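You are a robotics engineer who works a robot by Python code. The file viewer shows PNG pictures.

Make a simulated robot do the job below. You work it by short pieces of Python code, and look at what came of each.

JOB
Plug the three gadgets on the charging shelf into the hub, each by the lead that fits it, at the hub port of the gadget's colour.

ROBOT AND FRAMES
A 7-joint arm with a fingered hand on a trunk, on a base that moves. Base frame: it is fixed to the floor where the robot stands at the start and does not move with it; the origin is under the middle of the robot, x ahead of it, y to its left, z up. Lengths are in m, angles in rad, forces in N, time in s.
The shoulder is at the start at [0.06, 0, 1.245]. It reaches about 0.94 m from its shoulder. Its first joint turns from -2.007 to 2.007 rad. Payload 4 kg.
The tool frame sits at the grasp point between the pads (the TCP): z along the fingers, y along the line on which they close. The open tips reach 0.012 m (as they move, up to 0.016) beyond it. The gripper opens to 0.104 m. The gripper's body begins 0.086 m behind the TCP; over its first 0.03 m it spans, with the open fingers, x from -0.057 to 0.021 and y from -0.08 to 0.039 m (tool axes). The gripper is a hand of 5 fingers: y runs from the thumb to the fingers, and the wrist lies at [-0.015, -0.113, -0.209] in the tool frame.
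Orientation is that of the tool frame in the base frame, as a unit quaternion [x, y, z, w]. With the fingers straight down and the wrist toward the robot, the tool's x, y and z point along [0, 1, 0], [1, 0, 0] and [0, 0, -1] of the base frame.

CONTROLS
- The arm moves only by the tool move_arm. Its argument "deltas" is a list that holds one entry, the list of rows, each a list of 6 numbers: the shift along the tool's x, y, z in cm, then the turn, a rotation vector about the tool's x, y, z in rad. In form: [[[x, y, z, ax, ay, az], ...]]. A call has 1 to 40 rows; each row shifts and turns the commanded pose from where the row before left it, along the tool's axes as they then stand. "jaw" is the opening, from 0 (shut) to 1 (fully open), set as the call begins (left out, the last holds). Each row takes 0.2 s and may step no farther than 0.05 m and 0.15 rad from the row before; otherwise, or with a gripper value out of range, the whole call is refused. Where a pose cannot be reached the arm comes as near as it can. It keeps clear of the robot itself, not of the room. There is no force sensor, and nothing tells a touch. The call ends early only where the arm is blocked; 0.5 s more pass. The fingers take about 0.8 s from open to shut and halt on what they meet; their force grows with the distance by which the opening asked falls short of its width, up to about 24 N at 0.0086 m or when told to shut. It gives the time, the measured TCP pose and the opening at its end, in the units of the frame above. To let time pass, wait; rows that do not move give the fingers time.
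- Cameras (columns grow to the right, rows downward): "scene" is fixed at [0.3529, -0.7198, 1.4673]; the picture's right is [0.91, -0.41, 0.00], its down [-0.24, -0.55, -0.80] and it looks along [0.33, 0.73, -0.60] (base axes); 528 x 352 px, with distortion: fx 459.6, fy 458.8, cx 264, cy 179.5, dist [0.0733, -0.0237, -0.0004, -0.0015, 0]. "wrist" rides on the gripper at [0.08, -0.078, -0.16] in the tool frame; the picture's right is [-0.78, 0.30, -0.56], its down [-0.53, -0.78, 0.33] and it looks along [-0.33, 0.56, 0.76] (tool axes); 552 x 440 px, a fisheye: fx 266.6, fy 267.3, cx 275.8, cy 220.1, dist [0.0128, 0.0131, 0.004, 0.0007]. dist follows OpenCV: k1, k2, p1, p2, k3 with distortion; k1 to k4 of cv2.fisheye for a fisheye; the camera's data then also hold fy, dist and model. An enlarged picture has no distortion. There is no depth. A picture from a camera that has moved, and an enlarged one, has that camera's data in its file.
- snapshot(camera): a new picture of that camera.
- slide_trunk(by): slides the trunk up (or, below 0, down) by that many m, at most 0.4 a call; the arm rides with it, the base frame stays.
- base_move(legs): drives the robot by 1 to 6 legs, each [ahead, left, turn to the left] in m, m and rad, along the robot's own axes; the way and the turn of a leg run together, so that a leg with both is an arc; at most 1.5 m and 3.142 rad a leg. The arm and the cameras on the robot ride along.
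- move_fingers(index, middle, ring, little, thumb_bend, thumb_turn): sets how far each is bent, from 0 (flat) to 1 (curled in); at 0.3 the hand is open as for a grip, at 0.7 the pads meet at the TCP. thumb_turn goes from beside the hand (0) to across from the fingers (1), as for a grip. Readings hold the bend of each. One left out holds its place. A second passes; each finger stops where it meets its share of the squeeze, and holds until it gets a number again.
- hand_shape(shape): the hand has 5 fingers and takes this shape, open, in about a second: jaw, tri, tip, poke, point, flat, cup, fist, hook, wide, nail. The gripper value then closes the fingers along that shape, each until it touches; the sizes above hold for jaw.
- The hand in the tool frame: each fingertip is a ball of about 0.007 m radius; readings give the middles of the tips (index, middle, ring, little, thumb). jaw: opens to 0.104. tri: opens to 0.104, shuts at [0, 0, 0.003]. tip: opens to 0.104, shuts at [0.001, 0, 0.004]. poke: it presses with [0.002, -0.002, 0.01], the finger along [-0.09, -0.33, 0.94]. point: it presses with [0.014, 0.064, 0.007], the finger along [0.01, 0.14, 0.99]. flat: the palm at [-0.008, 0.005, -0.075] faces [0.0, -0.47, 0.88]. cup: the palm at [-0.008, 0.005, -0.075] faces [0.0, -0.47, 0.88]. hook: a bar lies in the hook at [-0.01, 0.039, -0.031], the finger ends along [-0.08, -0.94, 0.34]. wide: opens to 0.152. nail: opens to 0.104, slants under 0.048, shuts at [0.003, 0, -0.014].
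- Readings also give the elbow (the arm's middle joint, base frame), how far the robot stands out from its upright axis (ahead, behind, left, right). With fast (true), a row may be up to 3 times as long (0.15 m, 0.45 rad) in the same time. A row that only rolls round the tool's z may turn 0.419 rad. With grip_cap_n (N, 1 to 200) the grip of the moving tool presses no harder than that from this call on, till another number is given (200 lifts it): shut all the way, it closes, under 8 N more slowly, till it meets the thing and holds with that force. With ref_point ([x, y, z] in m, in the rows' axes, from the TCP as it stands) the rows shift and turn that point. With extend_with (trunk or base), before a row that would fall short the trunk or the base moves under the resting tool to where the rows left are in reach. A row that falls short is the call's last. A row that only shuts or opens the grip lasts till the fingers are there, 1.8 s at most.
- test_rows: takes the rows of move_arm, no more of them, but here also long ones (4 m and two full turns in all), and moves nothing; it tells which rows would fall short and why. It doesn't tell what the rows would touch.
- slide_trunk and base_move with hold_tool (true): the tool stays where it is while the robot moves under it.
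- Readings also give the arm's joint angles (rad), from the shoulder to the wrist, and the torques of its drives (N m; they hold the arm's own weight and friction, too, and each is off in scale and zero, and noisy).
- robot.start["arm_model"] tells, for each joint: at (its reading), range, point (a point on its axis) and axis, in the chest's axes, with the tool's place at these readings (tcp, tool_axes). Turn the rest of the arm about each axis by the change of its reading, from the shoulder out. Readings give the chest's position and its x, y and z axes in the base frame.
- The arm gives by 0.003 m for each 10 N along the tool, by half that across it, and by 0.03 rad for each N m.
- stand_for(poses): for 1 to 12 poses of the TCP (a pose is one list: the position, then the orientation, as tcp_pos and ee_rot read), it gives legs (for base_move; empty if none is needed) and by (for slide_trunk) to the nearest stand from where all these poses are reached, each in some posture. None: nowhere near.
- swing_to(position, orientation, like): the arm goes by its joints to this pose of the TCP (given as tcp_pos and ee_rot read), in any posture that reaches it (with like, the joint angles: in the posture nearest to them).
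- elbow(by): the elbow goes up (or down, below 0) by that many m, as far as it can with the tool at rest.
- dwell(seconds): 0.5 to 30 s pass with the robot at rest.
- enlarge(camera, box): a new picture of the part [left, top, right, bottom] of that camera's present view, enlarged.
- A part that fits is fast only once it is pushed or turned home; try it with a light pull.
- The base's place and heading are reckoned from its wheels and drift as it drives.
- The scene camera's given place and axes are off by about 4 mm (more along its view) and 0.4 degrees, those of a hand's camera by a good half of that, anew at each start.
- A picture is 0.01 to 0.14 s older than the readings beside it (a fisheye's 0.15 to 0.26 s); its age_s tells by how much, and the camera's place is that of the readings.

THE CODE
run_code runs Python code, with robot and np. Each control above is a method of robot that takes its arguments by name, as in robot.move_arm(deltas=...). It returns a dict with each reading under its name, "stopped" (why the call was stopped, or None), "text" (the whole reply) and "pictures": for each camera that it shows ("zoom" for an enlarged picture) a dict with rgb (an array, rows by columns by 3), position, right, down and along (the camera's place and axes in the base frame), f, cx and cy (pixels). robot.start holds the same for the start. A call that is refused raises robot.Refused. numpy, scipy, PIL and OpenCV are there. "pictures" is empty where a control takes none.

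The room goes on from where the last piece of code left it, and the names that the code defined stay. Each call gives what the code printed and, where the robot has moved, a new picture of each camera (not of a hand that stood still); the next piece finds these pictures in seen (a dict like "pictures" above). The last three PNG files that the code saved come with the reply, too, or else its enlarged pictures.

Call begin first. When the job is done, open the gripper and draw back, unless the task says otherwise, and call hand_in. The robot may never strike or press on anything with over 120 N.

Request:
begin()

```text
The code runs in /workdir/runs/start0.
clock: 0.0
tcp_pos: [0.3857, -0.2872, 1.165]
ee_rot: [0.707, 0.708, -0.001, 0.0]
opening: 0.1037
shape: jaw
bend: [0.3, 0.3, 0.3, 0.3, 0.3, 0.97]
fingertips: [[0.0052, 0.0582, 0.0035], [-0.0117, 0.0589, 0.0044], [-0.0279, 0.0589, 0.0001], [-0.0427, 0.0574, -0.0191], [0.0001, -0.059, 0.0023]]
joint angles: [0.951, 0.253, -0.01, 1.96, 0.852, 0.717, -1.562]
joint torques: [0.19, -12.18, -0.1, -5.82, 0.84, 0.07, 0.04]
elbow: [0.1137, -0.0703, 1.5857]
trunk travel left (down, up): [-0.825, 0.165]
robot x, y, heading: [0.0002, -0.0017, 0.001]
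stands out: [0.461, 0.276, 0.276, 0.349]
chest position: [0.0005, 0.0005, 1.2439]
chest axes: [[1.0, 0.0, -0.0007], [0.0, 1.0, 0.0003], [0.0007, -0.0003, 1.0]]
at 0 s; pictures: scene, wrist
```

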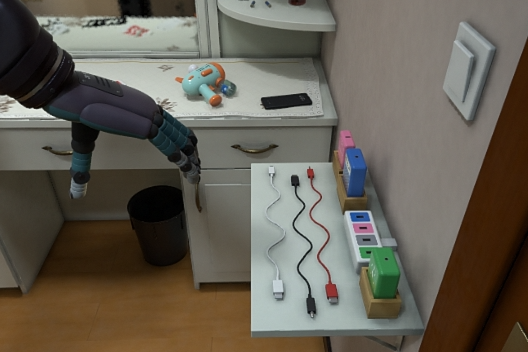

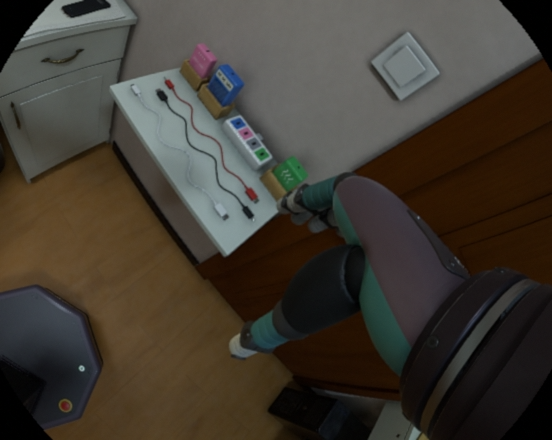

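```python
import numpy as np, cv2
from PIL import Image
print(robot.start.keys())
for k,v in robot.start.items():
    if k not in('pictures','text'): print(k,v)
for c,p in robot.start['pictures'].items():
    print(c,{k:v for k,v in p.items() if k!='rgb'})
r=robot.enlarge(camera='scene',box=[230,120,440,345])
print({k:v for k,v in r['pictures']['zoom'].items() if k!='rgb'}, r['pictures']['zoom']['rgb'].shape)
r=robot.enlarge(camera='scene',box=[255,150,345,210])
r=robot.enlarge(camera='scene',box=[260,270,350,330])
```

```text
dict_keys(['stopped', 'text', 'clock', 'tcp_pos', 'ee_rot', 'opening', 'shape', 'bend', 'fingertips', 'joint angles', 'joint torques', 'elbow', 'trunk travel left (down, up)', 'robot x, y, heading', 'stands out', 'chest position', 'chest axes', 'pictures', 'arm_model'])
stopped None
clock 0.0
tcp_pos [0.3857, -0.2872, 1.165]
ee_rot [0.707, 0.708, -0.001, 0.0]
opening 0.1037
shape jaw
bend [0.3, 0.3, 0.3, 0.3, 0.3, 0.97]
fingertips [[0.0052, 0.0582, 0.0035], [-0.0117, 0.0589, 0.0044], [-0.0279, 0.0589, 0.0001], [-0.0427, 0.0574, -0.0191], [0.0001, -0.059, 0.0023]]
joint angles [0.951, 0.253, -0.01, 1.96, 0.852, 0.717, -1.562]
joint torques [0.19, -12.18, -0.1, -5.82, 0.84, 0.07, 0.04]
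elbow [0.1137, -0.0703, 1.5857]
trunk travel left (down, up) [-0.825, 0.165]
robot x, y, heading [0.0002, -0.0017, 0.001]
stands out [0.461, 0.276, 0.276, 0.349]
chest position [0.0005, 0.0005, 1.2439]
chest axes [[1.0, 0.0, -0.0007], [0.0, 1.0, 0.0003], [0.0007, -0.0003, 1.0]]
arm_model {'at': [0.9519, 0.2529, -0.00995, 1.95931, 0.85259, 0.71803, -1.56277], 'range': [[-1.95477, 1.95477], [-0.31416, 2.70526], [-2.56563, 2.56563], [0.03491, 2.6529], [-2.86234, 2.86234], [-2.00713, 2.00713], [-3.00197, 3.00197]], 'point': [[0.0592, 0.0003, -0.0998], [0.0592, 0.0003, 0.0002], [0.0743, -0.0211, 0.1018], [0.1097, -0.0709, 0.3391], [0.161, -0.1446, 0.2721], [0.2699, -0.3013, 0.1298], [0.3121, -0.3013, 0.074]], 'axis': [[0.0007, -0.0003, -1.0], [0.8146, 0.5801, 0.0004], [0.1445, -0.2036, 0.9683], [0.8201, 0.5722, -0.0021], [0.4576, -0.6582, -0.5978], [0.7983, 0.0081, 0.6022], [0.6022, -0.0004, -0.7983]], 'slides': [False, False, False, False, False, False, False], 'tcp': [0.3835, -0.2864, -0.0793], 'tool_axes': [[0.0001, 1.0, -0.0004], [1.0, -0.0001, 0.0005], [0.0005, -0.0004, -1.0]]}
scene {'position': array([ 0.3529, -0.7198,  1.4673]), 'right': array([ 0.9135, -0.4067,  0.    ]), 'down': array([-0.243 , -0.5457, -0.802 ]), 'along': array([ 0.3262,  0.7326, -0.5974]), 'f': 459.6, 'cx': 264.0, 'cy': 179.5, 'fy': 458.8, 'dist': array([ 0.0733, -0.0237, -0.0004, -0.0015,  0.    ]), 'model': 'radial', 'age_s': 0.056}
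wrist {'position': array([ 0.3068, -0.208 ,  1.3235]), 'right': array([ 0.297 , -0.7766,  0.5556]), 'down': array([-0.777 , -0.5348, -0.3321]), 'along': array([ 0.555 , -0.3331, -0.7622]), 'f': 266.6, 'cx': 275.8, 'cy': 220.1, 'fy': 267.3, 'dist': array([0.0128, 0.0131, 0.004 , 0.0007]), 'model': 'fisheye', 'age_s': 0.226}
{'position': array([ 0.3529, -0.7198,  1.4673]), 'right': array([ 0.9135, -0.4067,  0.    ]), 'down': array([-0.243 , -0.5457, -0.802 ]), 'along': array([ 0.3262,  0.7326, -0.5974]), 'f': 727.2, 'cx': 152.7, 'cy': 94.1, 'age_s': 0.056} (354, 528, 3)
at 0 s; pictures: 002_zoom.png, 003_zoom.png, 004_zoom.png
```

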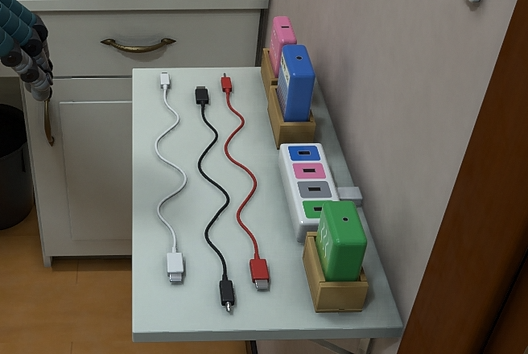

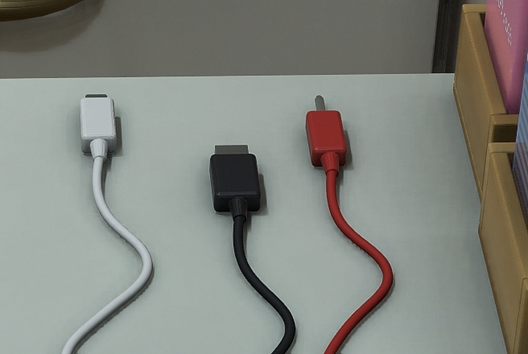

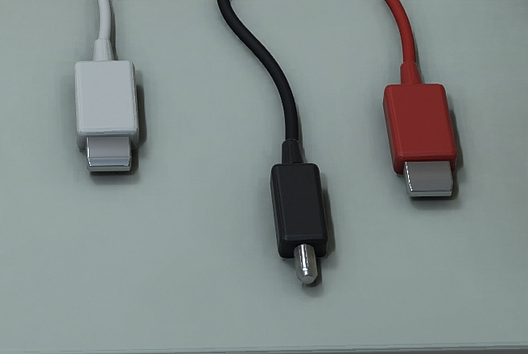

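```python
r=robot.enlarge(camera='scene',box=[310,120,400,190])
r=robot.enlarge(camera='scene',box=[325,200,415,260])
r=robot.enlarge(camera='scene',box=[335,235,440,325])
```

```text
at 0 s; pictures: 005_zoom.png, 006_zoom.png, 007_zoom.png
```

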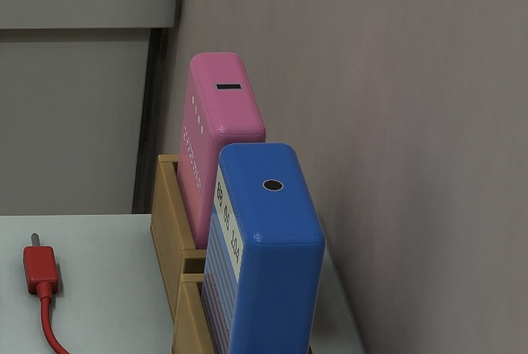

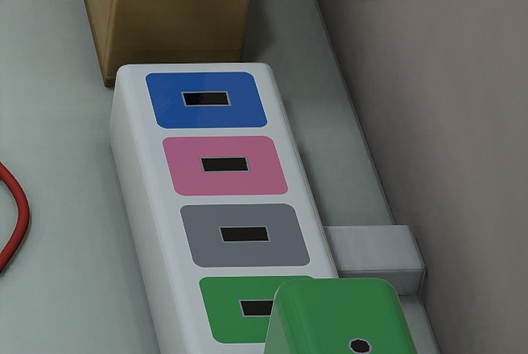

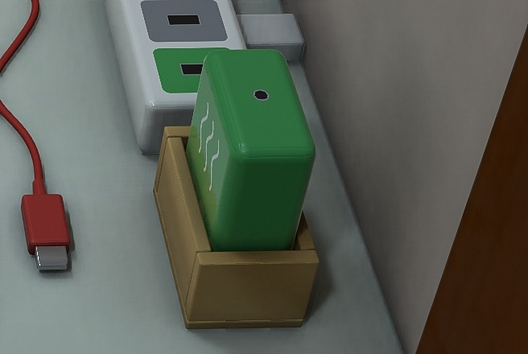

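```python
from scipy.spatial.transform import Rotation as Rot
np.set_printoptions(precision=4,suppress=True,linewidth=150)
def Rcam(p): return np.stack([p['right'],p['down'],p['along']],1)
def Kof(p): return np.array([[p['f'],0,p['cx']],[0,p.get('fy',p['f']),p['cy']],[0,0,1.]])
def ray(p,uv):
    uv=np.array(uv,float).reshape(1,1,2)
    m=p.get('model')
    if m=='fisheye': n=cv2.fisheye.undistortPoints(uv,Kof(p),np.array(p['dist'],float)).ravel()
    elif m=='radial': n=cv2.undistortPoints(uv,Kof(p),np.array(p['dist'],float)).ravel()
    else: n=np.array([(uv[0,0,0]-p['cx'])/p['f'],(uv[0,0,1]-p['cy'])/p.get('fy',p['f'])])
    d=Rcam(p)@np.array([n[0],n[1],1.]); return np.array(p['position'],float),d/np.linalg.norm(d)
def proj(p,X):
    X=np.atleast_2d(np.array(X,float)); c=(X-p['position'])@Rcam(p)
    m=p.get('model')
    if m=='fisheye': uv=cv2.fisheye.projectPoints(c.reshape(-1,1,3),np.zeros(3),np.zeros(3),Kof(p),np.array(p['dist'],float))[0]
    else: uv=cv2.projectPoints(c.reshape(-1,1,3),np.zeros(3),np.zeros(3),Kof(p),np.array(p.get('dist',np.zeros(5)),float))[0]
    return uv.reshape(-1,2).squeeze()
def tri(obs):
    A=np.zeros((3,3));b=np.zeros(3);rs=[]
    for p,uv in obs:
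        o,d=ray(p,uv);M=np.eye(3)-np.outer(d,d);A+=M;b+=M@o;rs.append((o,M))
    X=np.linalg.solve(A,b);return X,np.array([np.linalg.norm(M@(X-o)) for o,M in rs])
def onz(p,uv,z):
    o,d=ray(p,uv);return o+d*(z-o[2])/d[2]
S0=robot.start['pictures']['scene'];W0=robot.start['pictures']['wrist']
for n,a,b in [('far front corner',(251.5,163.5),(110,87)),('near front',(251,331),(224,253)),('white A',(278,288),(220,209)),('blk barrel',(311,305),(248,213)),('redA',(331,292),(251,195)),('whiteC',(271,171),(136,90)),('hub blue',(360,217),(238,123)),('green top',(383,254),(295,167)),('blue top',(357,156),(230,75))]:
    print(n,*tri([(S0,a),(W0,b)]))
r=robot.enlarge(camera='wrist',box=[100,30,330,260])
```

```text
far front corner [0.6714 0.0657 0.8798] [0.0012 0.0012]
near front [ 0.5047 -0.3296  0.8726] [0.001 0.001]
white A [ 0.5725 -0.2817  0.8849] [0.0001 0.0001]
blk barrel [ 0.6016 -0.3354  0.8879] [0.0021 0.0021]
redA [ 0.6438 -0.325   0.8867] [0.0015 0.0015]
whiteC [0.6959 0.0128 0.8882] [0.0004 0.0004]
hub blue [ 0.7681 -0.2155  0.9133] [0. 0.]
green top [ 0.7014 -0.3579  0.9761] [0.0037 0.0037]
blue top [ 0.8022 -0.1359  0.9855] [0.0028 0.0028]
at 0 s; pictures: 008_zoom.png
```

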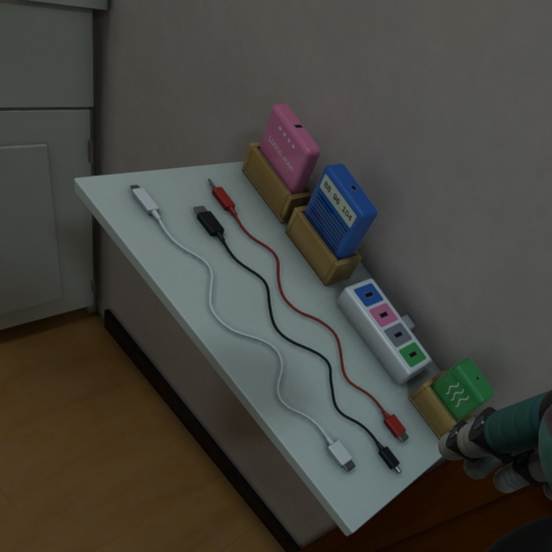

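```python
def show(r,keys=('stopped','clock','tcp_pos','ee_rot','opening','bend','fingertips','joint angles')):
    for k in keys: print(' ',k,r.get(k))
def save(imgs,name,cols=None):
    if not isinstance(imgs,list): imgs=[imgs]
    cols=cols or len(imgs)
    h=max(i.shape[0] for i in imgs);w=max(i.shape[1] for i in imgs)
    rows=(len(imgs)+cols-1)//cols
    o=np.zeros((h*rows,w*cols,3),np.uint8)
    for k,i in enumerate(imgs): o[(k//cols)*h:(k//cols)*h+i.shape[0],(k%cols)*w:(k%cols)*w+i.shape[1]]=i
    Image.fromarray(o).save(name)
def zoom(cam,box): return robot.enlarge(camera=cam,box=[float(b) for b in box])['pictures']['zoom']
ims=[];ims2=[]
for sh in ['tip','nail']:
    r=robot.hand_shape(shape=sh);print(sh);show(r,('opening','bend','fingertips'))
    for j in [0.3,0.12]:
        r=robot.move_arm(deltas=[[[0]*6]*3],jaw=j);show(r,('clock','opening','bend','fingertips'))
        ims.append(zoom('scene',[20,60,260,220])['rgb']);ims2.append(zoom('wrist',[200,150,420,370])['rgb'])
save(ims,'a.png',2);save(ims2,'b.png',2)
```

```text
tip
  opening 0.1032
  bend [0.31, 0.9, 0.92, 0.92, 0.3, 0.97]
  fingertips [[0.0013, 0.0581, 0.0028], [-0.0095, -0.0026, -0.0433], [-0.0249, -0.0091, -0.0504], [-0.0373, -0.0083, -0.0561], [0.0001, -0.059, 0.0023]]
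  clock 3.4
  opening 0.0324
  bend [0.58, 0.93, 0.95, 0.96, 0.57, 1.0]
  fingertips [[-0.0006, 0.0216, 0.0038], [-0.0095, -0.0038, -0.0474], [-0.025, -0.0069, -0.0557], [-0.0367, -0.0074, -0.0624], [-0.0004, -0.0234, 0.0033]]
  clock 5.2
  opening 0.011
  bend [0.65, 0.93, 0.95, 0.96, 0.66, 1.0]
  fingertips [[0.0012, 0.0127, 0.0043], [-0.0089, -0.0027, -0.0469], [-0.025, -0.0069, -0.0557], [-0.0367, -0.0074, -0.0624], [-0.0004, -0.0138, 0.0026]]
nail
  opening 0.0923
  bend [0.32, 0.93, 0.95, 0.96, 0.33, 0.98]
  fingertips [[-0.0002, 0.058, 0.0023], [-0.0089, -0.0027, -0.0469], [-0.025, -0.0069, -0.0557], [-0.0367, -0.0074, -0.0624], [0.0008, -0.0588, 0.0019]]
  clock 8.4
  opening 0.0312
  bend [0.7, 0.93, 0.95, 0.96, 0.5, 1.0]
  fingertips [[0.002, 0.0221, -0.0145], [-0.0089, -0.0027, -0.0469], [-0.025, -0.0069, -0.0557], [-0.0363, -0.009, -0.0617], [0.0022, -0.0241, -0.0149]]
  clock 10.0
  opening 0.0135
  bend [0.73, 0.93, 0.95, 0.96, 0.5, 1.0]
  fingertips [[0.0029, 0.0135, -0.0141], [-0.0089, -0.0027, -0.0469], [-0.025, -0.0069, -0.0557], [-0.0373, -0.0084, -0.0617], [0.0023, -0.0147, -0.0145]]
at 10 s; pictures: scene, wrist, a.png, b.png
```

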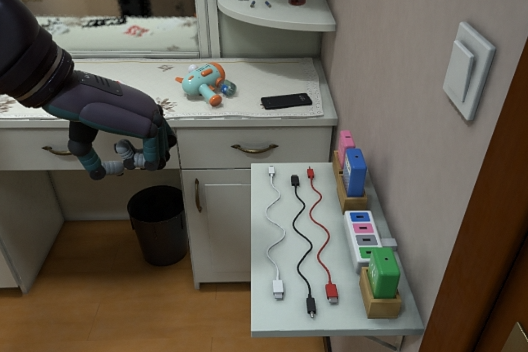

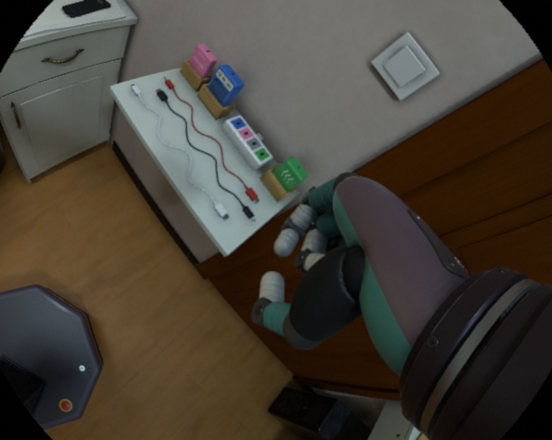

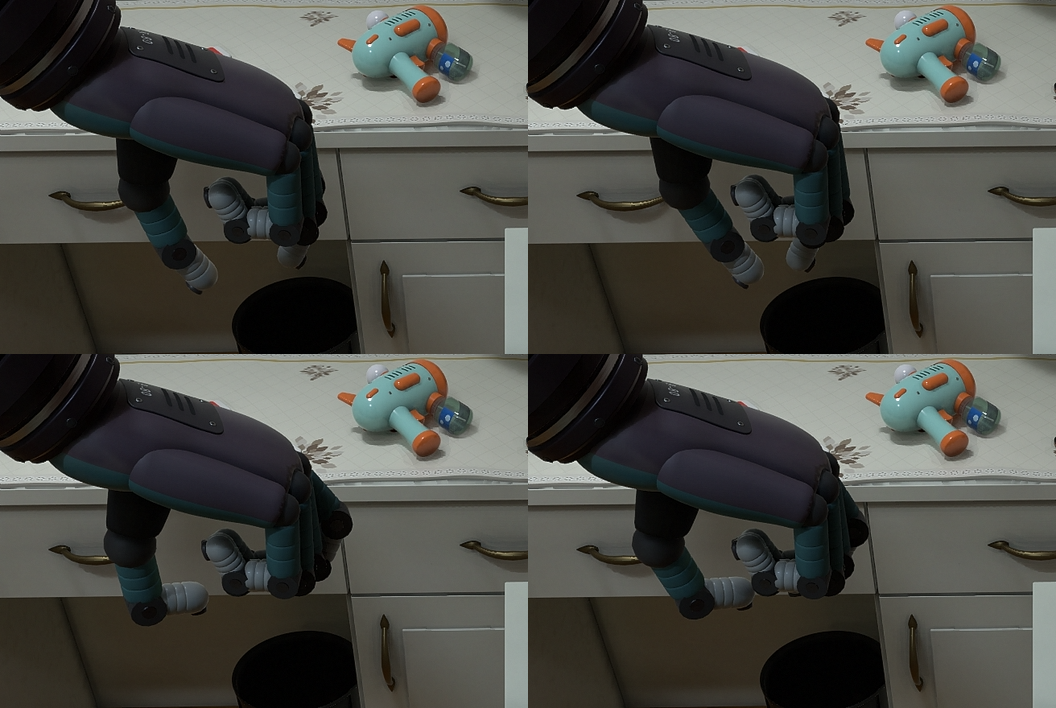

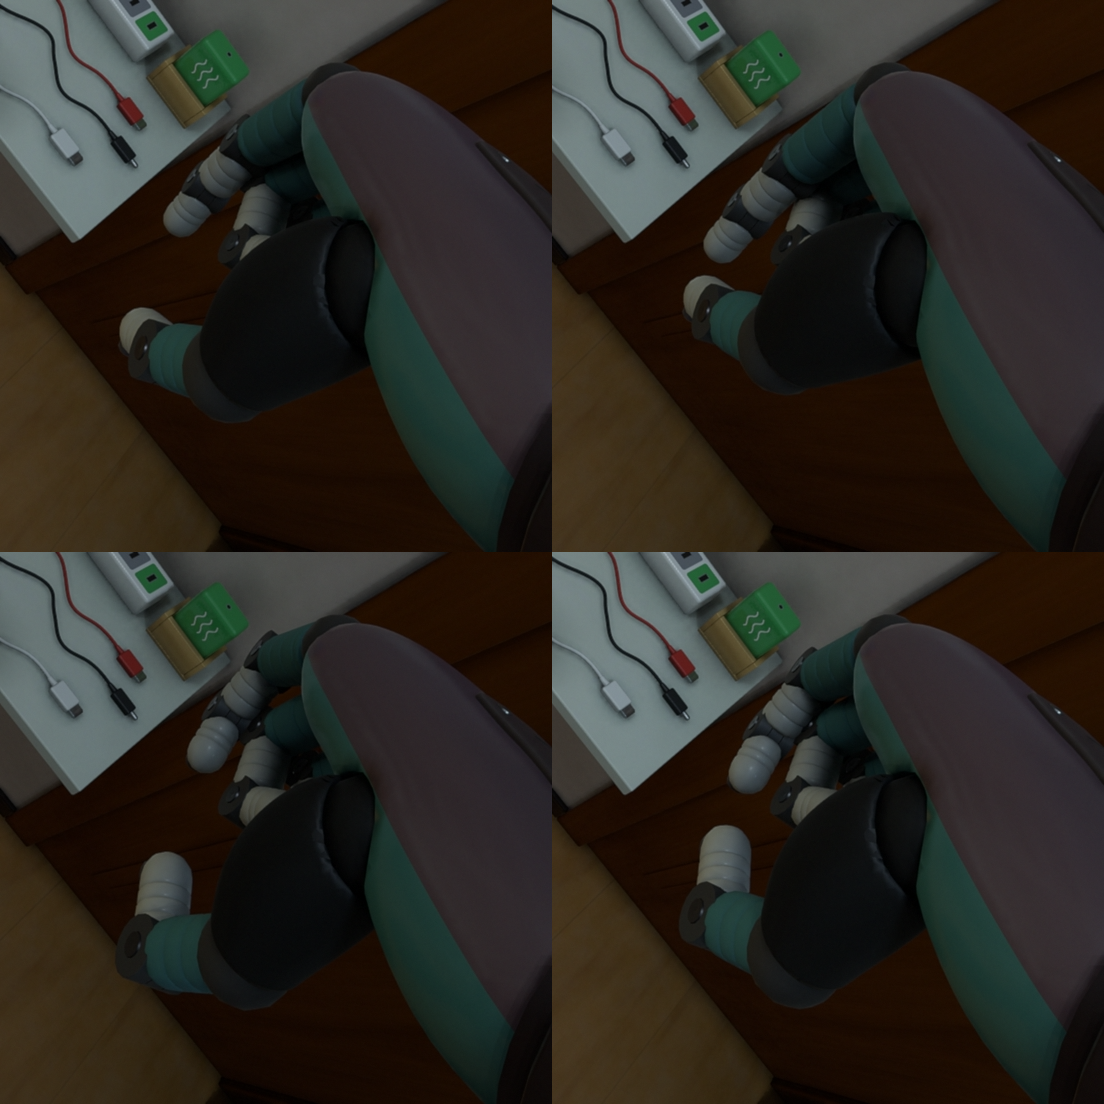

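```python
from scipy.optimize import least_squares
AM=robot.start['arm_model']
q_at=np.array(AM['at']);qr=np.array(AM['range']);JP=np.array(AM['point']);JA=np.array(AM['axis']);JA/=np.linalg.norm(JA,axis=1)[:,None]
T0p=np.array(AM['tcp']);T0R=np.array(AM['tool_axes']).T
def fk(q,allp=False):
    R=np.eye(3);t=np.zeros(3);pts=[]
    for i in range(7):
        pts.append(R@JP[i]+t)
        Ri=Rot.from_rotvec(JA[i]*(q[i]-q_at[i])).as_matrix()
        t=R@(JP[i]-Ri@JP[i])+t;R=R@Ri
    if allp: return R@T0p+t,R@T0R,np.array(pts)
    return R@T0p+t,R@T0R
def ik(p,R,q0,w=0.002):
    mid=qr.mean(1);half=(qr[:,1]-qr[:,0])/2
    def f(q):
        a,B=fk(q);return np.r_[a-p,0.2*Rot.from_matrix(B@R.T).as_rotvec(),w*((q-mid)/half)**3]
    s=least_squares(f,np.clip(q0,qr[:,0]+1e-3,qr[:,1]-1e-3),bounds=(qr[:,0],qr[:,1]),max_nfev=60)
    return s.x,np.linalg.norm(s.fun[:6])
ang=np.arctan2(-0.389,0.921)
SF=Rot.from_euler('z',ang).as_matrix()   # shelf axes (a into wall, b left, z) in base
D=np.array([[0,1,0],[1,0,0],[0,0,-1.]]).T
def Rt(tilt=0,yaw=0,lean=0):
    # shelf-frame tool orientation; tilt>0: fingers lean toward +b (left); lean>0: fingers lean toward the wall
    return Rot.from_euler('z',yaw,degrees=True).as_matrix()@Rot.from_euler('x',tilt,degrees=True).as_matrix()@Rot.from_euler('y',-lean,degrees=True).as_matrix()@D
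print(Rt(30)[:,2],Rt(0,0,20)[:,2])
for n,X in [('hub',[0.7681,-0.2155,0.9133]),('green',[0.7014,-0.3579,0.9761]),('blue',[0.8022,-0.1359,0.9855]),('wA',[0.5725,-0.2817,0.8849]),('wC',[0.6959,0.0128,0.8882]),('rA',[0.6438,-0.325,0.8867])]: print(n,SF.T@X)
poses=[([0.63,0.28,0.885],30),([0.70,0.28,0.885],30),([0.63,-0.04,0.885],-50),([0.72,-0.05,0.885],-50),([0.79,0.1,0.94],-60),([0.79,0.03,0.94],40),([0.79,0.03,0.94],60),([0.79,0.28,1.0],-60),([0.79,-0.06,1.0],-60),([0.79,0.19,1.0],40),([0.79,0.28,1.0],-90),([0.79,0.03,0.94],90)]
import time;t0=time.time()
for (ba,bb,cz) in [(0,0,1.244),(0.1,0.1,1.244),(0.1,0.1,1.1)]:
    print('stand',ba,bb,cz)
    for P,t in poses:
        q,e=ik(np.array(P)-[ba,bb,cz],Rt(t),np.array([0,0.8,0,1.4,0,0.5,-1.5]))
        print(P,t,q.round(2),round(e,4))
print(time.time()-t0)
```

```text
[ 0.     0.5   -0.866] [ 0.342   0.     -0.9397]
hub [0.7914 0.1003 0.9133]
green [ 0.7854 -0.0568  0.9761]
blue [0.7919 0.1869 0.9855]
wA [ 0.637  -0.0368  0.8849]
wC [0.6361 0.2826 0.8882]
rA [ 0.7195 -0.0489  0.8867]
stand 0 0 1.244
[0.63, 0.28, 0.885] 30 [-0.02  1.27  0.45  1.47  0.07 -0.29  0.11] 0.0
[0.7, 0.28, 0.885] 30 [-0.03  1.37  0.46  1.18  0.2  -0.09 -0.06] 0.0
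[0.63, -0.04, 0.885] -50 [-0.36  1.27 -0.16  1.48  1.4  -0.75 -1.53] 0.0
[0.72, -0.05, 0.885] -50 [-0.24  1.39 -0.1   1.1   1.55 -0.74 -1.88] 0.0
[0.79, 0.1, 0.94] -60 [-0.39  1.8   0.66  0.09  1.23 -1.21 -2.62] 0.0008
[0.79, 0.03, 0.94] 40 [ 0.38  1.47  0.5   0.79  0.62  0.55 -0.67] 0.0
[0.79, 0.03, 0.94] 60 [ 0.44  1.68  0.7   0.57  0.66  0.79 -0.68] 0.0
[0.79, 0.28, 1.0] -60 [-0.64  1.73 -1.04  0.03 -0.14  1.22  0.48] 0.0494
[0.79, -0.06, 1.0] -60 [-0.52  1.52 -0.93  0.83 -0.38  0.61  0.49] 0.0
[0.79, 0.19, 1.0] 40 [ 0.12  1.3   0.42  0.93  0.71  0.35 -0.5 ] 0.0
[0.79, 0.28, 1.0] -90 [-0.69  1.85 -1.14  0.03 -0.43  1.28  0.32] 0.0775
[0.79, 0.03, 0.94] 90 [ 0.29  2.02  0.8   0.03  0.94  1.19 -0.5 ] 0.0116
stand 0.1 0.1 1.244
[0.63, 0.28, 0.885] 30 [ 0.44  1.3   0.68  1.9   0.   -0.51 -0.23] 0.0
[0.7, 0.28, 0.885] 30 [ 0.34  1.29  0.61  1.67 -0.06 -0.33 -0.08] 0.0
[0.63, -0.04, 0.885] -50 [-0.51  1.3  -0.52  1.87  0.92 -0.59 -0.77] 0.0
[0.72, -0.05, 0.885] -50 [-0.45  1.37 -0.59  1.57  1.15 -0.41 -1.06] 0.0
[0.79, 0.1, 0.94] -60 [-0.42  1.31 -0.16  1.21  1.66 -0.92 -1.94] 0.0
[0.79, 0.03, 0.94] 40 [ 0.66  1.31  0.47  1.18  0.86  0.57 -1.07] 0.0
[0.79, 0.03, 0.94] 60 [ 0.74  1.51  0.58  0.99  0.83  0.84 -0.96] 0.0
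[0.79, 0.28, 1.0] -60 [-0.52  1.36  0.2   0.84  1.67 -1.32 -2.24] 0.0
[0.79, -0.06, 1.0] -60 [-0.21  1.13 -0.29  1.41  1.4  -0.68 -1.82] 0.0
[0.79, 0.19, 1.0] 40 [ 0.52  1.16  0.65  1.43  0.94  0.24 -1.02] 0.0
[0.79, 0.28, 1.0] -90 [-0.66  1.72 -0.09  0.39  1.67 -1.55 -2.6 ] 0.0001
[0.79, 0.03, 0.94] 90 [ 0.74  1.88  0.82  0.6   0.77  1.22 -0.71] 0.0
stand 0.1 0.1 1.1
[0.63, 0.28, 0.885] 30 [ 0.41  0.81  0.69  2.04  0.09 -0.28  0.02] 0.0
[0.7, 0.28, 0.885] 30 [ 0.39  0.92  0.71  1.8   0.43 -0.14 -0.38] 0.0
[0.63, -0.04, 0.885] -50 [-0.67  0.93 -0.76  2.05  0.94 -0.38 -0.97] 0.0
[0.72, -0.05, 0.885] -50 [-0.66  1.15 -0.92  1.74  1.22 -0.12 -1.16] 0.0
[0.79, 0.1, 0.94] -60 [-0.9   1.29 -1.05  1.35 -0.32  0.52  0.46] 0.0
[0.79, 0.03, 0.94] 40 [ 0.64  0.99  0.41  1.28  0.83  0.68 -0.83] 0.0
[0.79, 0.03, 0.94] 60 [ 0.77  1.18  0.56  1.17  0.88  0.86 -0.8 ] 0.0
[0.79, 0.28, 1.0] -60 [-0.91  1.19 -0.75  0.92 -0.54  1.07  0.49] 0.0
[0.79, -0.06, 1.0] -60 [-0.47  0.93 -0.7   1.48 -1.2   0.43  0.85] 0.0
[0.79, 0.19, 1.0] 40 [ 0.46  0.82  0.54  1.45  0.76  0.42 -0.57] 0.0
[0.79, 0.28, 1.0] -90 [-0.95  1.5  -0.99  0.74 -0.6   1.26  0.34] 0.0
[0.79, 0.03, 0.94] 90 [ 0.87  1.52  0.82  1.    0.87  1.08 -0.67] 0.0
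8.69311785697937
at 10 s; pictures: none, as the robot has not moved
```

```python
for n,uv in [('bin',(160,264)),('desk foot',(200,288)),('desk left',(15,292))]: print(n,SF.T@onz(S0,uv,0))
r=robot.hand_shape(shape='tip')
r=robot.base_move(legs=[[0,0,float(ang)],[0.16,0.11,0]])
print(r['text'])
```

```text
bin [0.1885 0.8481 0.    ]
desk foot [ 0.3707  0.7137 -0.    ]
desk left [-0.3538  0.7169 -0.    ]
clock: 14.3
tcp_pos: [0.4338, -0.3771, 1.165]
ee_rot: [0.834, 0.552, 0.0, -0.001]
opening: 0.0978
shape: tip
bend: [0.3, 0.93, 0.95, 0.96, 0.35, 0.97]
fingertips: [[0.0002, 0.0585, 0.0022], [-0.0089, -0.0027, -0.0469], [-0.025, -0.0069, -0.0557], [-0.0373, -0.0084, -0.0617], [0.0001, -0.0595, 0.0004]]
joint angles: [0.951, 0.251, -0.01, 1.958, 0.85, 0.719, -1.56]
joint torques: [0.48, -12.53, -0.33, -5.74, 0.81, 0.04, 0.03]
elbow: [0.2678, -0.0721, 1.5865]
trunk travel left (down, up): [-0.825, 0.165]
robot x, y, heading: [0.1898, 0.0361, -0.398]
stands out: [0.453, 0.276, 0.276, 0.349]
chest position: [0.1922, 0.0352, 1.2449]
chest axes: [[0.9205, -0.3907, -0.0009], [0.3907, 0.9205, 0.0001], [0.0008, -0.0005, 1.0]]
at 14 s; pictures: scene, wrist
```

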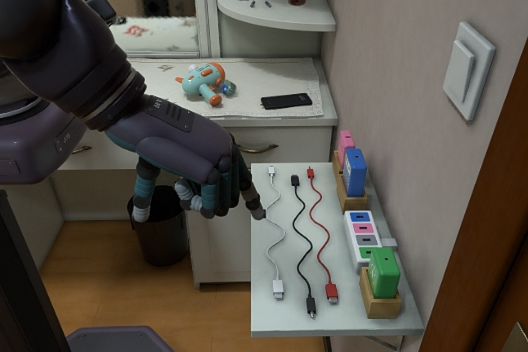

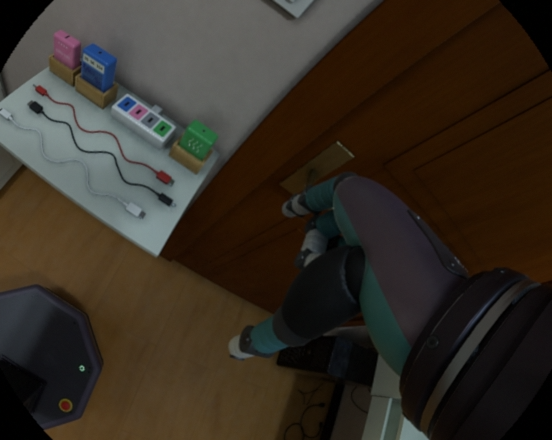

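```python
from scipy.spatial.transform import Slerp
class St: pass
st=St()
def upd(r):
    st.r=r;st.P=SF.T@np.array(r['tcp_pos']);st.R=SF.T@Rot.from_quat(r['ee_rot']).as_matrix();return r
def sync(): st.cP=st.P.copy();st.cR=st.R.copy()
upd(r);sync()
def mkrows(way,step,rstep):
    rows=[];P=st.cP.copy();R=st.cR.copy()
    for P1,R1 in way:
        P1=np.array(P1,float);R1=R if R1 is None else R1
        rv=Rot.from_matrix(R.T@R1).as_rotvec()
        n=max(1,int(np.ceil(max(np.linalg.norm(P1-P)/step,np.linalg.norm(rv)/rstep)-1e-9)))
        dP=(P1-P)/n;dR=Rot.from_rotvec(rv/n).as_matrix()
        for i in range(n):
            rows.append(([float(x) for x in np.r_[100*R.T@dP,rv/n]],P+dP,R@dR));P=P+dP;R=R@dR
    return rows
def path(way,step=0.025,rstep=0.1,jaw=None,cap=None,pad=0,quiet=False):
    rows=mkrows(way,step,rstep);rows+=[([0.]*6,rows[-1][1],rows[-1][2])]*pad
    for i in range(0,len(rows),40):
        ch=rows[i:i+40];kw={}
        if jaw is not None: kw['jaw']=float(jaw)
        if cap is not None: kw['grip_cap_n']=cap
        r=upd(robot.move_arm(deltas=[[c[0] for c in ch]],**kw))
        st.cP,st.cR=ch[-1][1].copy(),ch[-1][2].copy()
        if r['stopped']:
            print('STOPPED',r['stopped']);sync();raise RuntimeError('stopped')
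    if not quiet: rep()
    return r
def rep():
    r=st.r;print('P',st.P,'err mm',(1000*(st.P-st.cP)).round(1),'rot deg',np.degrees(Rot.from_matrix(st.R@st.cR.T).as_rotvec()).round(2),'open',r['opening'],'q',r['joint angles'])
def go(P=None,R=None,**k): return path([(st.cP if P is None else P,R)],**k)
def mv(d,**k): return go(st.cP+np.array(d),**k)
def toS(p):
    q=dict(p)
    for k in('position','right','down','along'): q[k]=SF.T@np.array(p[k],float)
    q['P']=st.P.copy();q['R']=st.R.copy();return q
def snap(c): return toS(robot.snapshot(camera=c)['pictures'][c])
def zm(c,box): return toS(zoom(c,box))
r=go([0.60,0.0,1.10],Rt(0),jaw=0.3)
print(r['text']); print(r['pictures'].keys())
```

```text
P [0.5992 0.     1.0988] err mm [-0.8  0.  -1.2] rot deg [ 0.06  0.1  -0.1 ] open 0.033 q [0.703, 0.23, 0.288, 2.264, 1.264, 0.204, -1.641]
clock: 18.7
tcp_pos: [0.552, -0.2331, 1.0988]
ee_rot: [0.834, 0.552, 0.0, -0.001]
opening: 0.033
shape: tip
bend: [0.58, 0.93, 0.95, 0.96, 0.57, 1.0]
fingertips: [[0.0017, 0.0225, 0.0041], [-0.0082, -0.0039, -0.0466], [-0.025, -0.0069, -0.0557], [-0.0365, -0.0082, -0.0612], [-0.0003, -0.0233, 0.0037]]
joint angles: [0.703, 0.23, 0.288, 2.264, 1.264, 0.204, -1.641]
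joint torques: [0.7, -9.71, 0.32, -4.65, 0.43, 0.22, 0.02]
elbow: [0.2818, -0.057, 1.5845]
joints allow a turn about the tool's z of: [6.283, -3.665]
trunk travel left (down, up): [-0.825, 0.165]
robot x, y, heading: [0.1901, 0.0361, -0.398]
stands out: [0.485, 0.276, 0.276, 0.276]
chest position: [0.1924, 0.0356, 1.2449]
chest axes: [[0.9205, -0.3908, -0.0008], [0.3908, 0.9205, -0.0002], [0.0008, -0.0002, 1.0]]
dict_keys([])
at 19 s; pictures: scene, wrist
```

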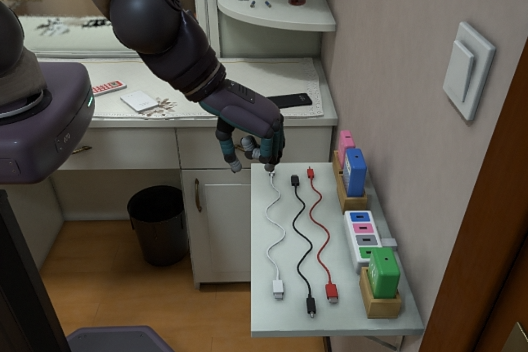

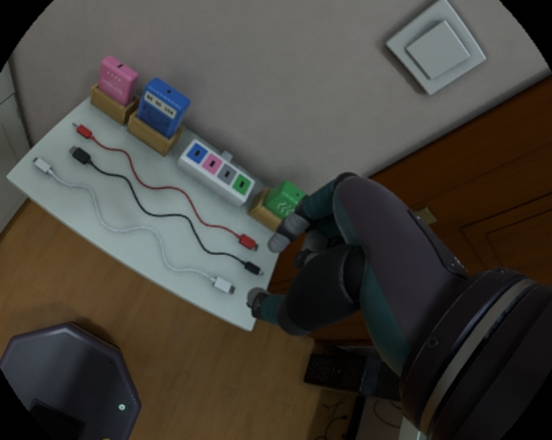

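```python
def zat(c,X,h=None,p=None):
    p=p or snap(c);u=proj(p,X)
    if c=='wrist':
        h=h or 46;W,H=552,440;hw=hh=h
    else:
        h=h or 30;W,H=528,352;hh=h;hw=h*1.5
    u=np.clip(u,[hw,hh],[W-hw,H-hh])
    return zm(c,[u[0]-hw,u[1]-hh,u[0]+hw,u[1]+hh])
F={'sG':[0.79,-0.057,0.976],'hub':[0.791,0.065,0.913],'sB':[0.792,0.187,0.9855],'sP':[0.792,0.27,0.985],
 'wA':[0.637,-0.037,0.885],'kB':[0.685,-0.075,0.885],'rA':[0.7195,-0.049,0.885],'wC':[0.636,0.283,0.885],'kA':[0.675,0.24,0.885],'rB':[0.71,0.27,0.885]}
V=[]
def survey(names):
    p=snap('wrist');v={'full':p}
    for n in names:
        u=proj(p,F[n])
        if 30<u[0]<520 and 30<u[1]<410: v[n]=zat('wrist',F[n],60 if n=='hub' else 40,p)
    V.append(v);return v
def bright(im,g=0.7): return (255*(im/255.)**g).astype(np.uint8)
go([0.68,-0.08,1.03],Rt(0));robot.dwell(seconds=0.5)
v=survey(['sG','hub','sB','wA','kB','rA'])
save([bright(v[n]['rgb']) for n in v if n!='full'],'a.png',3)
print({k:x for k,x in v['hub'].items() if k!='rgb'})
```

```text
P [ 0.6805 -0.0806  1.029 ] err mm [ 0.5 -0.6 -1. ] rot deg [ 0.13  0.19 -0.1 ] open 0.0331 q [0.768, 0.639, 0.286, 1.929, 1.323, 0.175, -1.855]
{'position': array([ 0.6023, -0.0008,  1.1884]), 'right': array([ 0.2954, -0.7765,  0.5564]), 'down': array([-0.7787, -0.5332, -0.3307]), 'along': array([ 0.5535, -0.3356, -0.7622]), 'f': 843.7, 'cx': 754.3, 'cy': 579.2, 'age_s': 0.243, 'P': array([ 0.6805, -0.0806,  1.029 ]), 'R': array([[ 0.0018,  1.    , -0.0033],
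       [ 1.    , -0.0018,  0.0022],
       [ 0.0022, -0.0033, -1.    ]])}
at 21 s; pictures: scene, wrist, a.png
```

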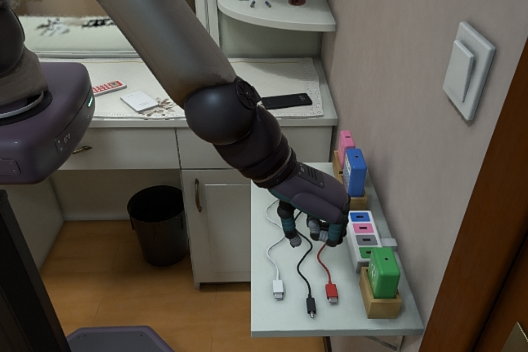

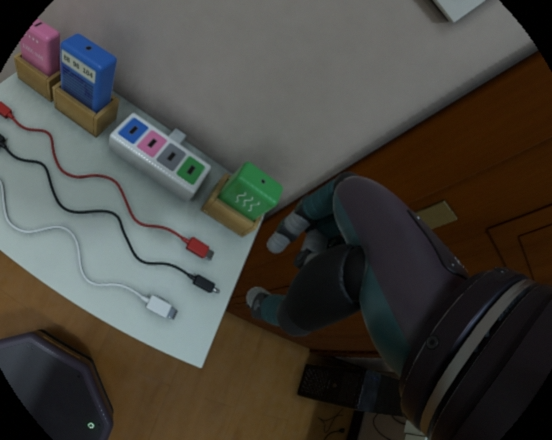

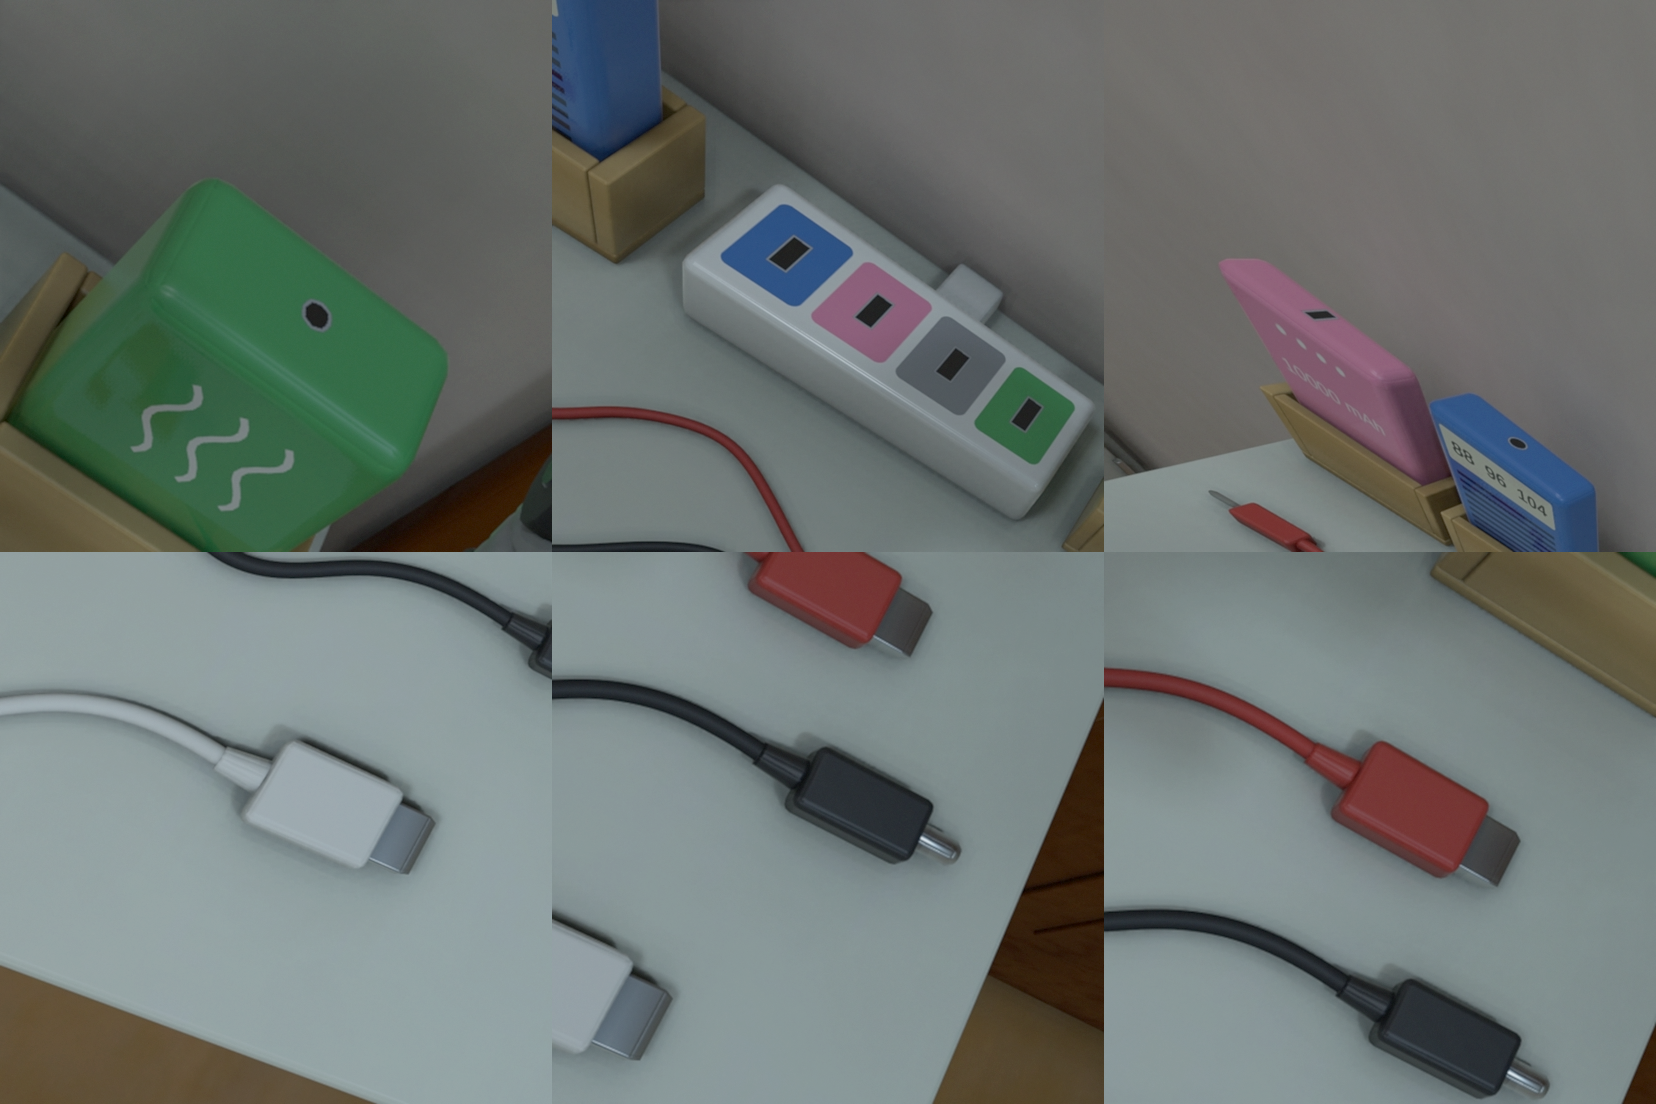

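```python
F.update({'hB':[0.791,0.100,0.913],'hP':[0.791,0.073,0.913],'hY':[0.791,0.046,0.913],'hG':[0.791,0.019,0.913]})
socks=['sG','hG','hY','hP','hB','sB','sP'];plugs=['wA','kB','rA','wC','kA','rB']
for P,R in [([0.72,0.03,1.05],Rt(0)),([0.70,0.12,1.04],Rt(0)),([0.72,0.20,1.06],Rt(0)),([0.70,0.20,1.05],Rt(-30)),([0.70,0.02,1.05],Rt(-35))]:
    go(P,R);robot.dwell(seconds=0.5);v=survey(socks+plugs)
save([bright(V[3][n]['rgb']) for n in ['sB','sP','wC','kA','rB','hB'] if n in V[3]],'a.png',3)
save([bright(v['full']['rgb']) for v in V],'b.png',3)
```

```text
P [0.7229 0.0299 1.0499] err mm [ 2.9 -0.1 -0.1] rot deg [ 0.06  0.1  -0.1 ] open 0.0331 q [0.396, 0.572, 0.195, 1.941, 1.351, 0.054, -1.599]
P [0.7011 0.1206 1.0412] err mm [1.1 0.6 1.2] rot deg [ 0.06  0.1  -0.2 ] open 0.0331 q [0.541, 0.628, 0.641, 2.051, 1.201, -0.307, -1.405]
P [0.7208 0.1988 1.0611] err mm [ 0.8 -1.2  1.1] rot deg [-0.   -0.    0.06] open 0.0331 q [0.349, 0.63, 0.672, 1.955, 1.497, -0.431, -1.552]
P [0.7013 0.1999 1.0506] err mm [ 1.3 -0.1  0.6] rot deg [-0.13  0.06 -0.1 ] open 0.0331 q [-0.009, 0.717, 0.574, 1.904, 1.501, -0.986, -1.637]
P [0.7011 0.0218 1.0486] err mm [ 1.1  1.8 -1.4] rot deg [-0.05  0.19 -0.08] open 0.0331 q [0.295, 0.627, 0.415, 2.049, 1.19, -0.742, -1.635]
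at 32 s; pictures: scene, wrist, a.png, b.png
```

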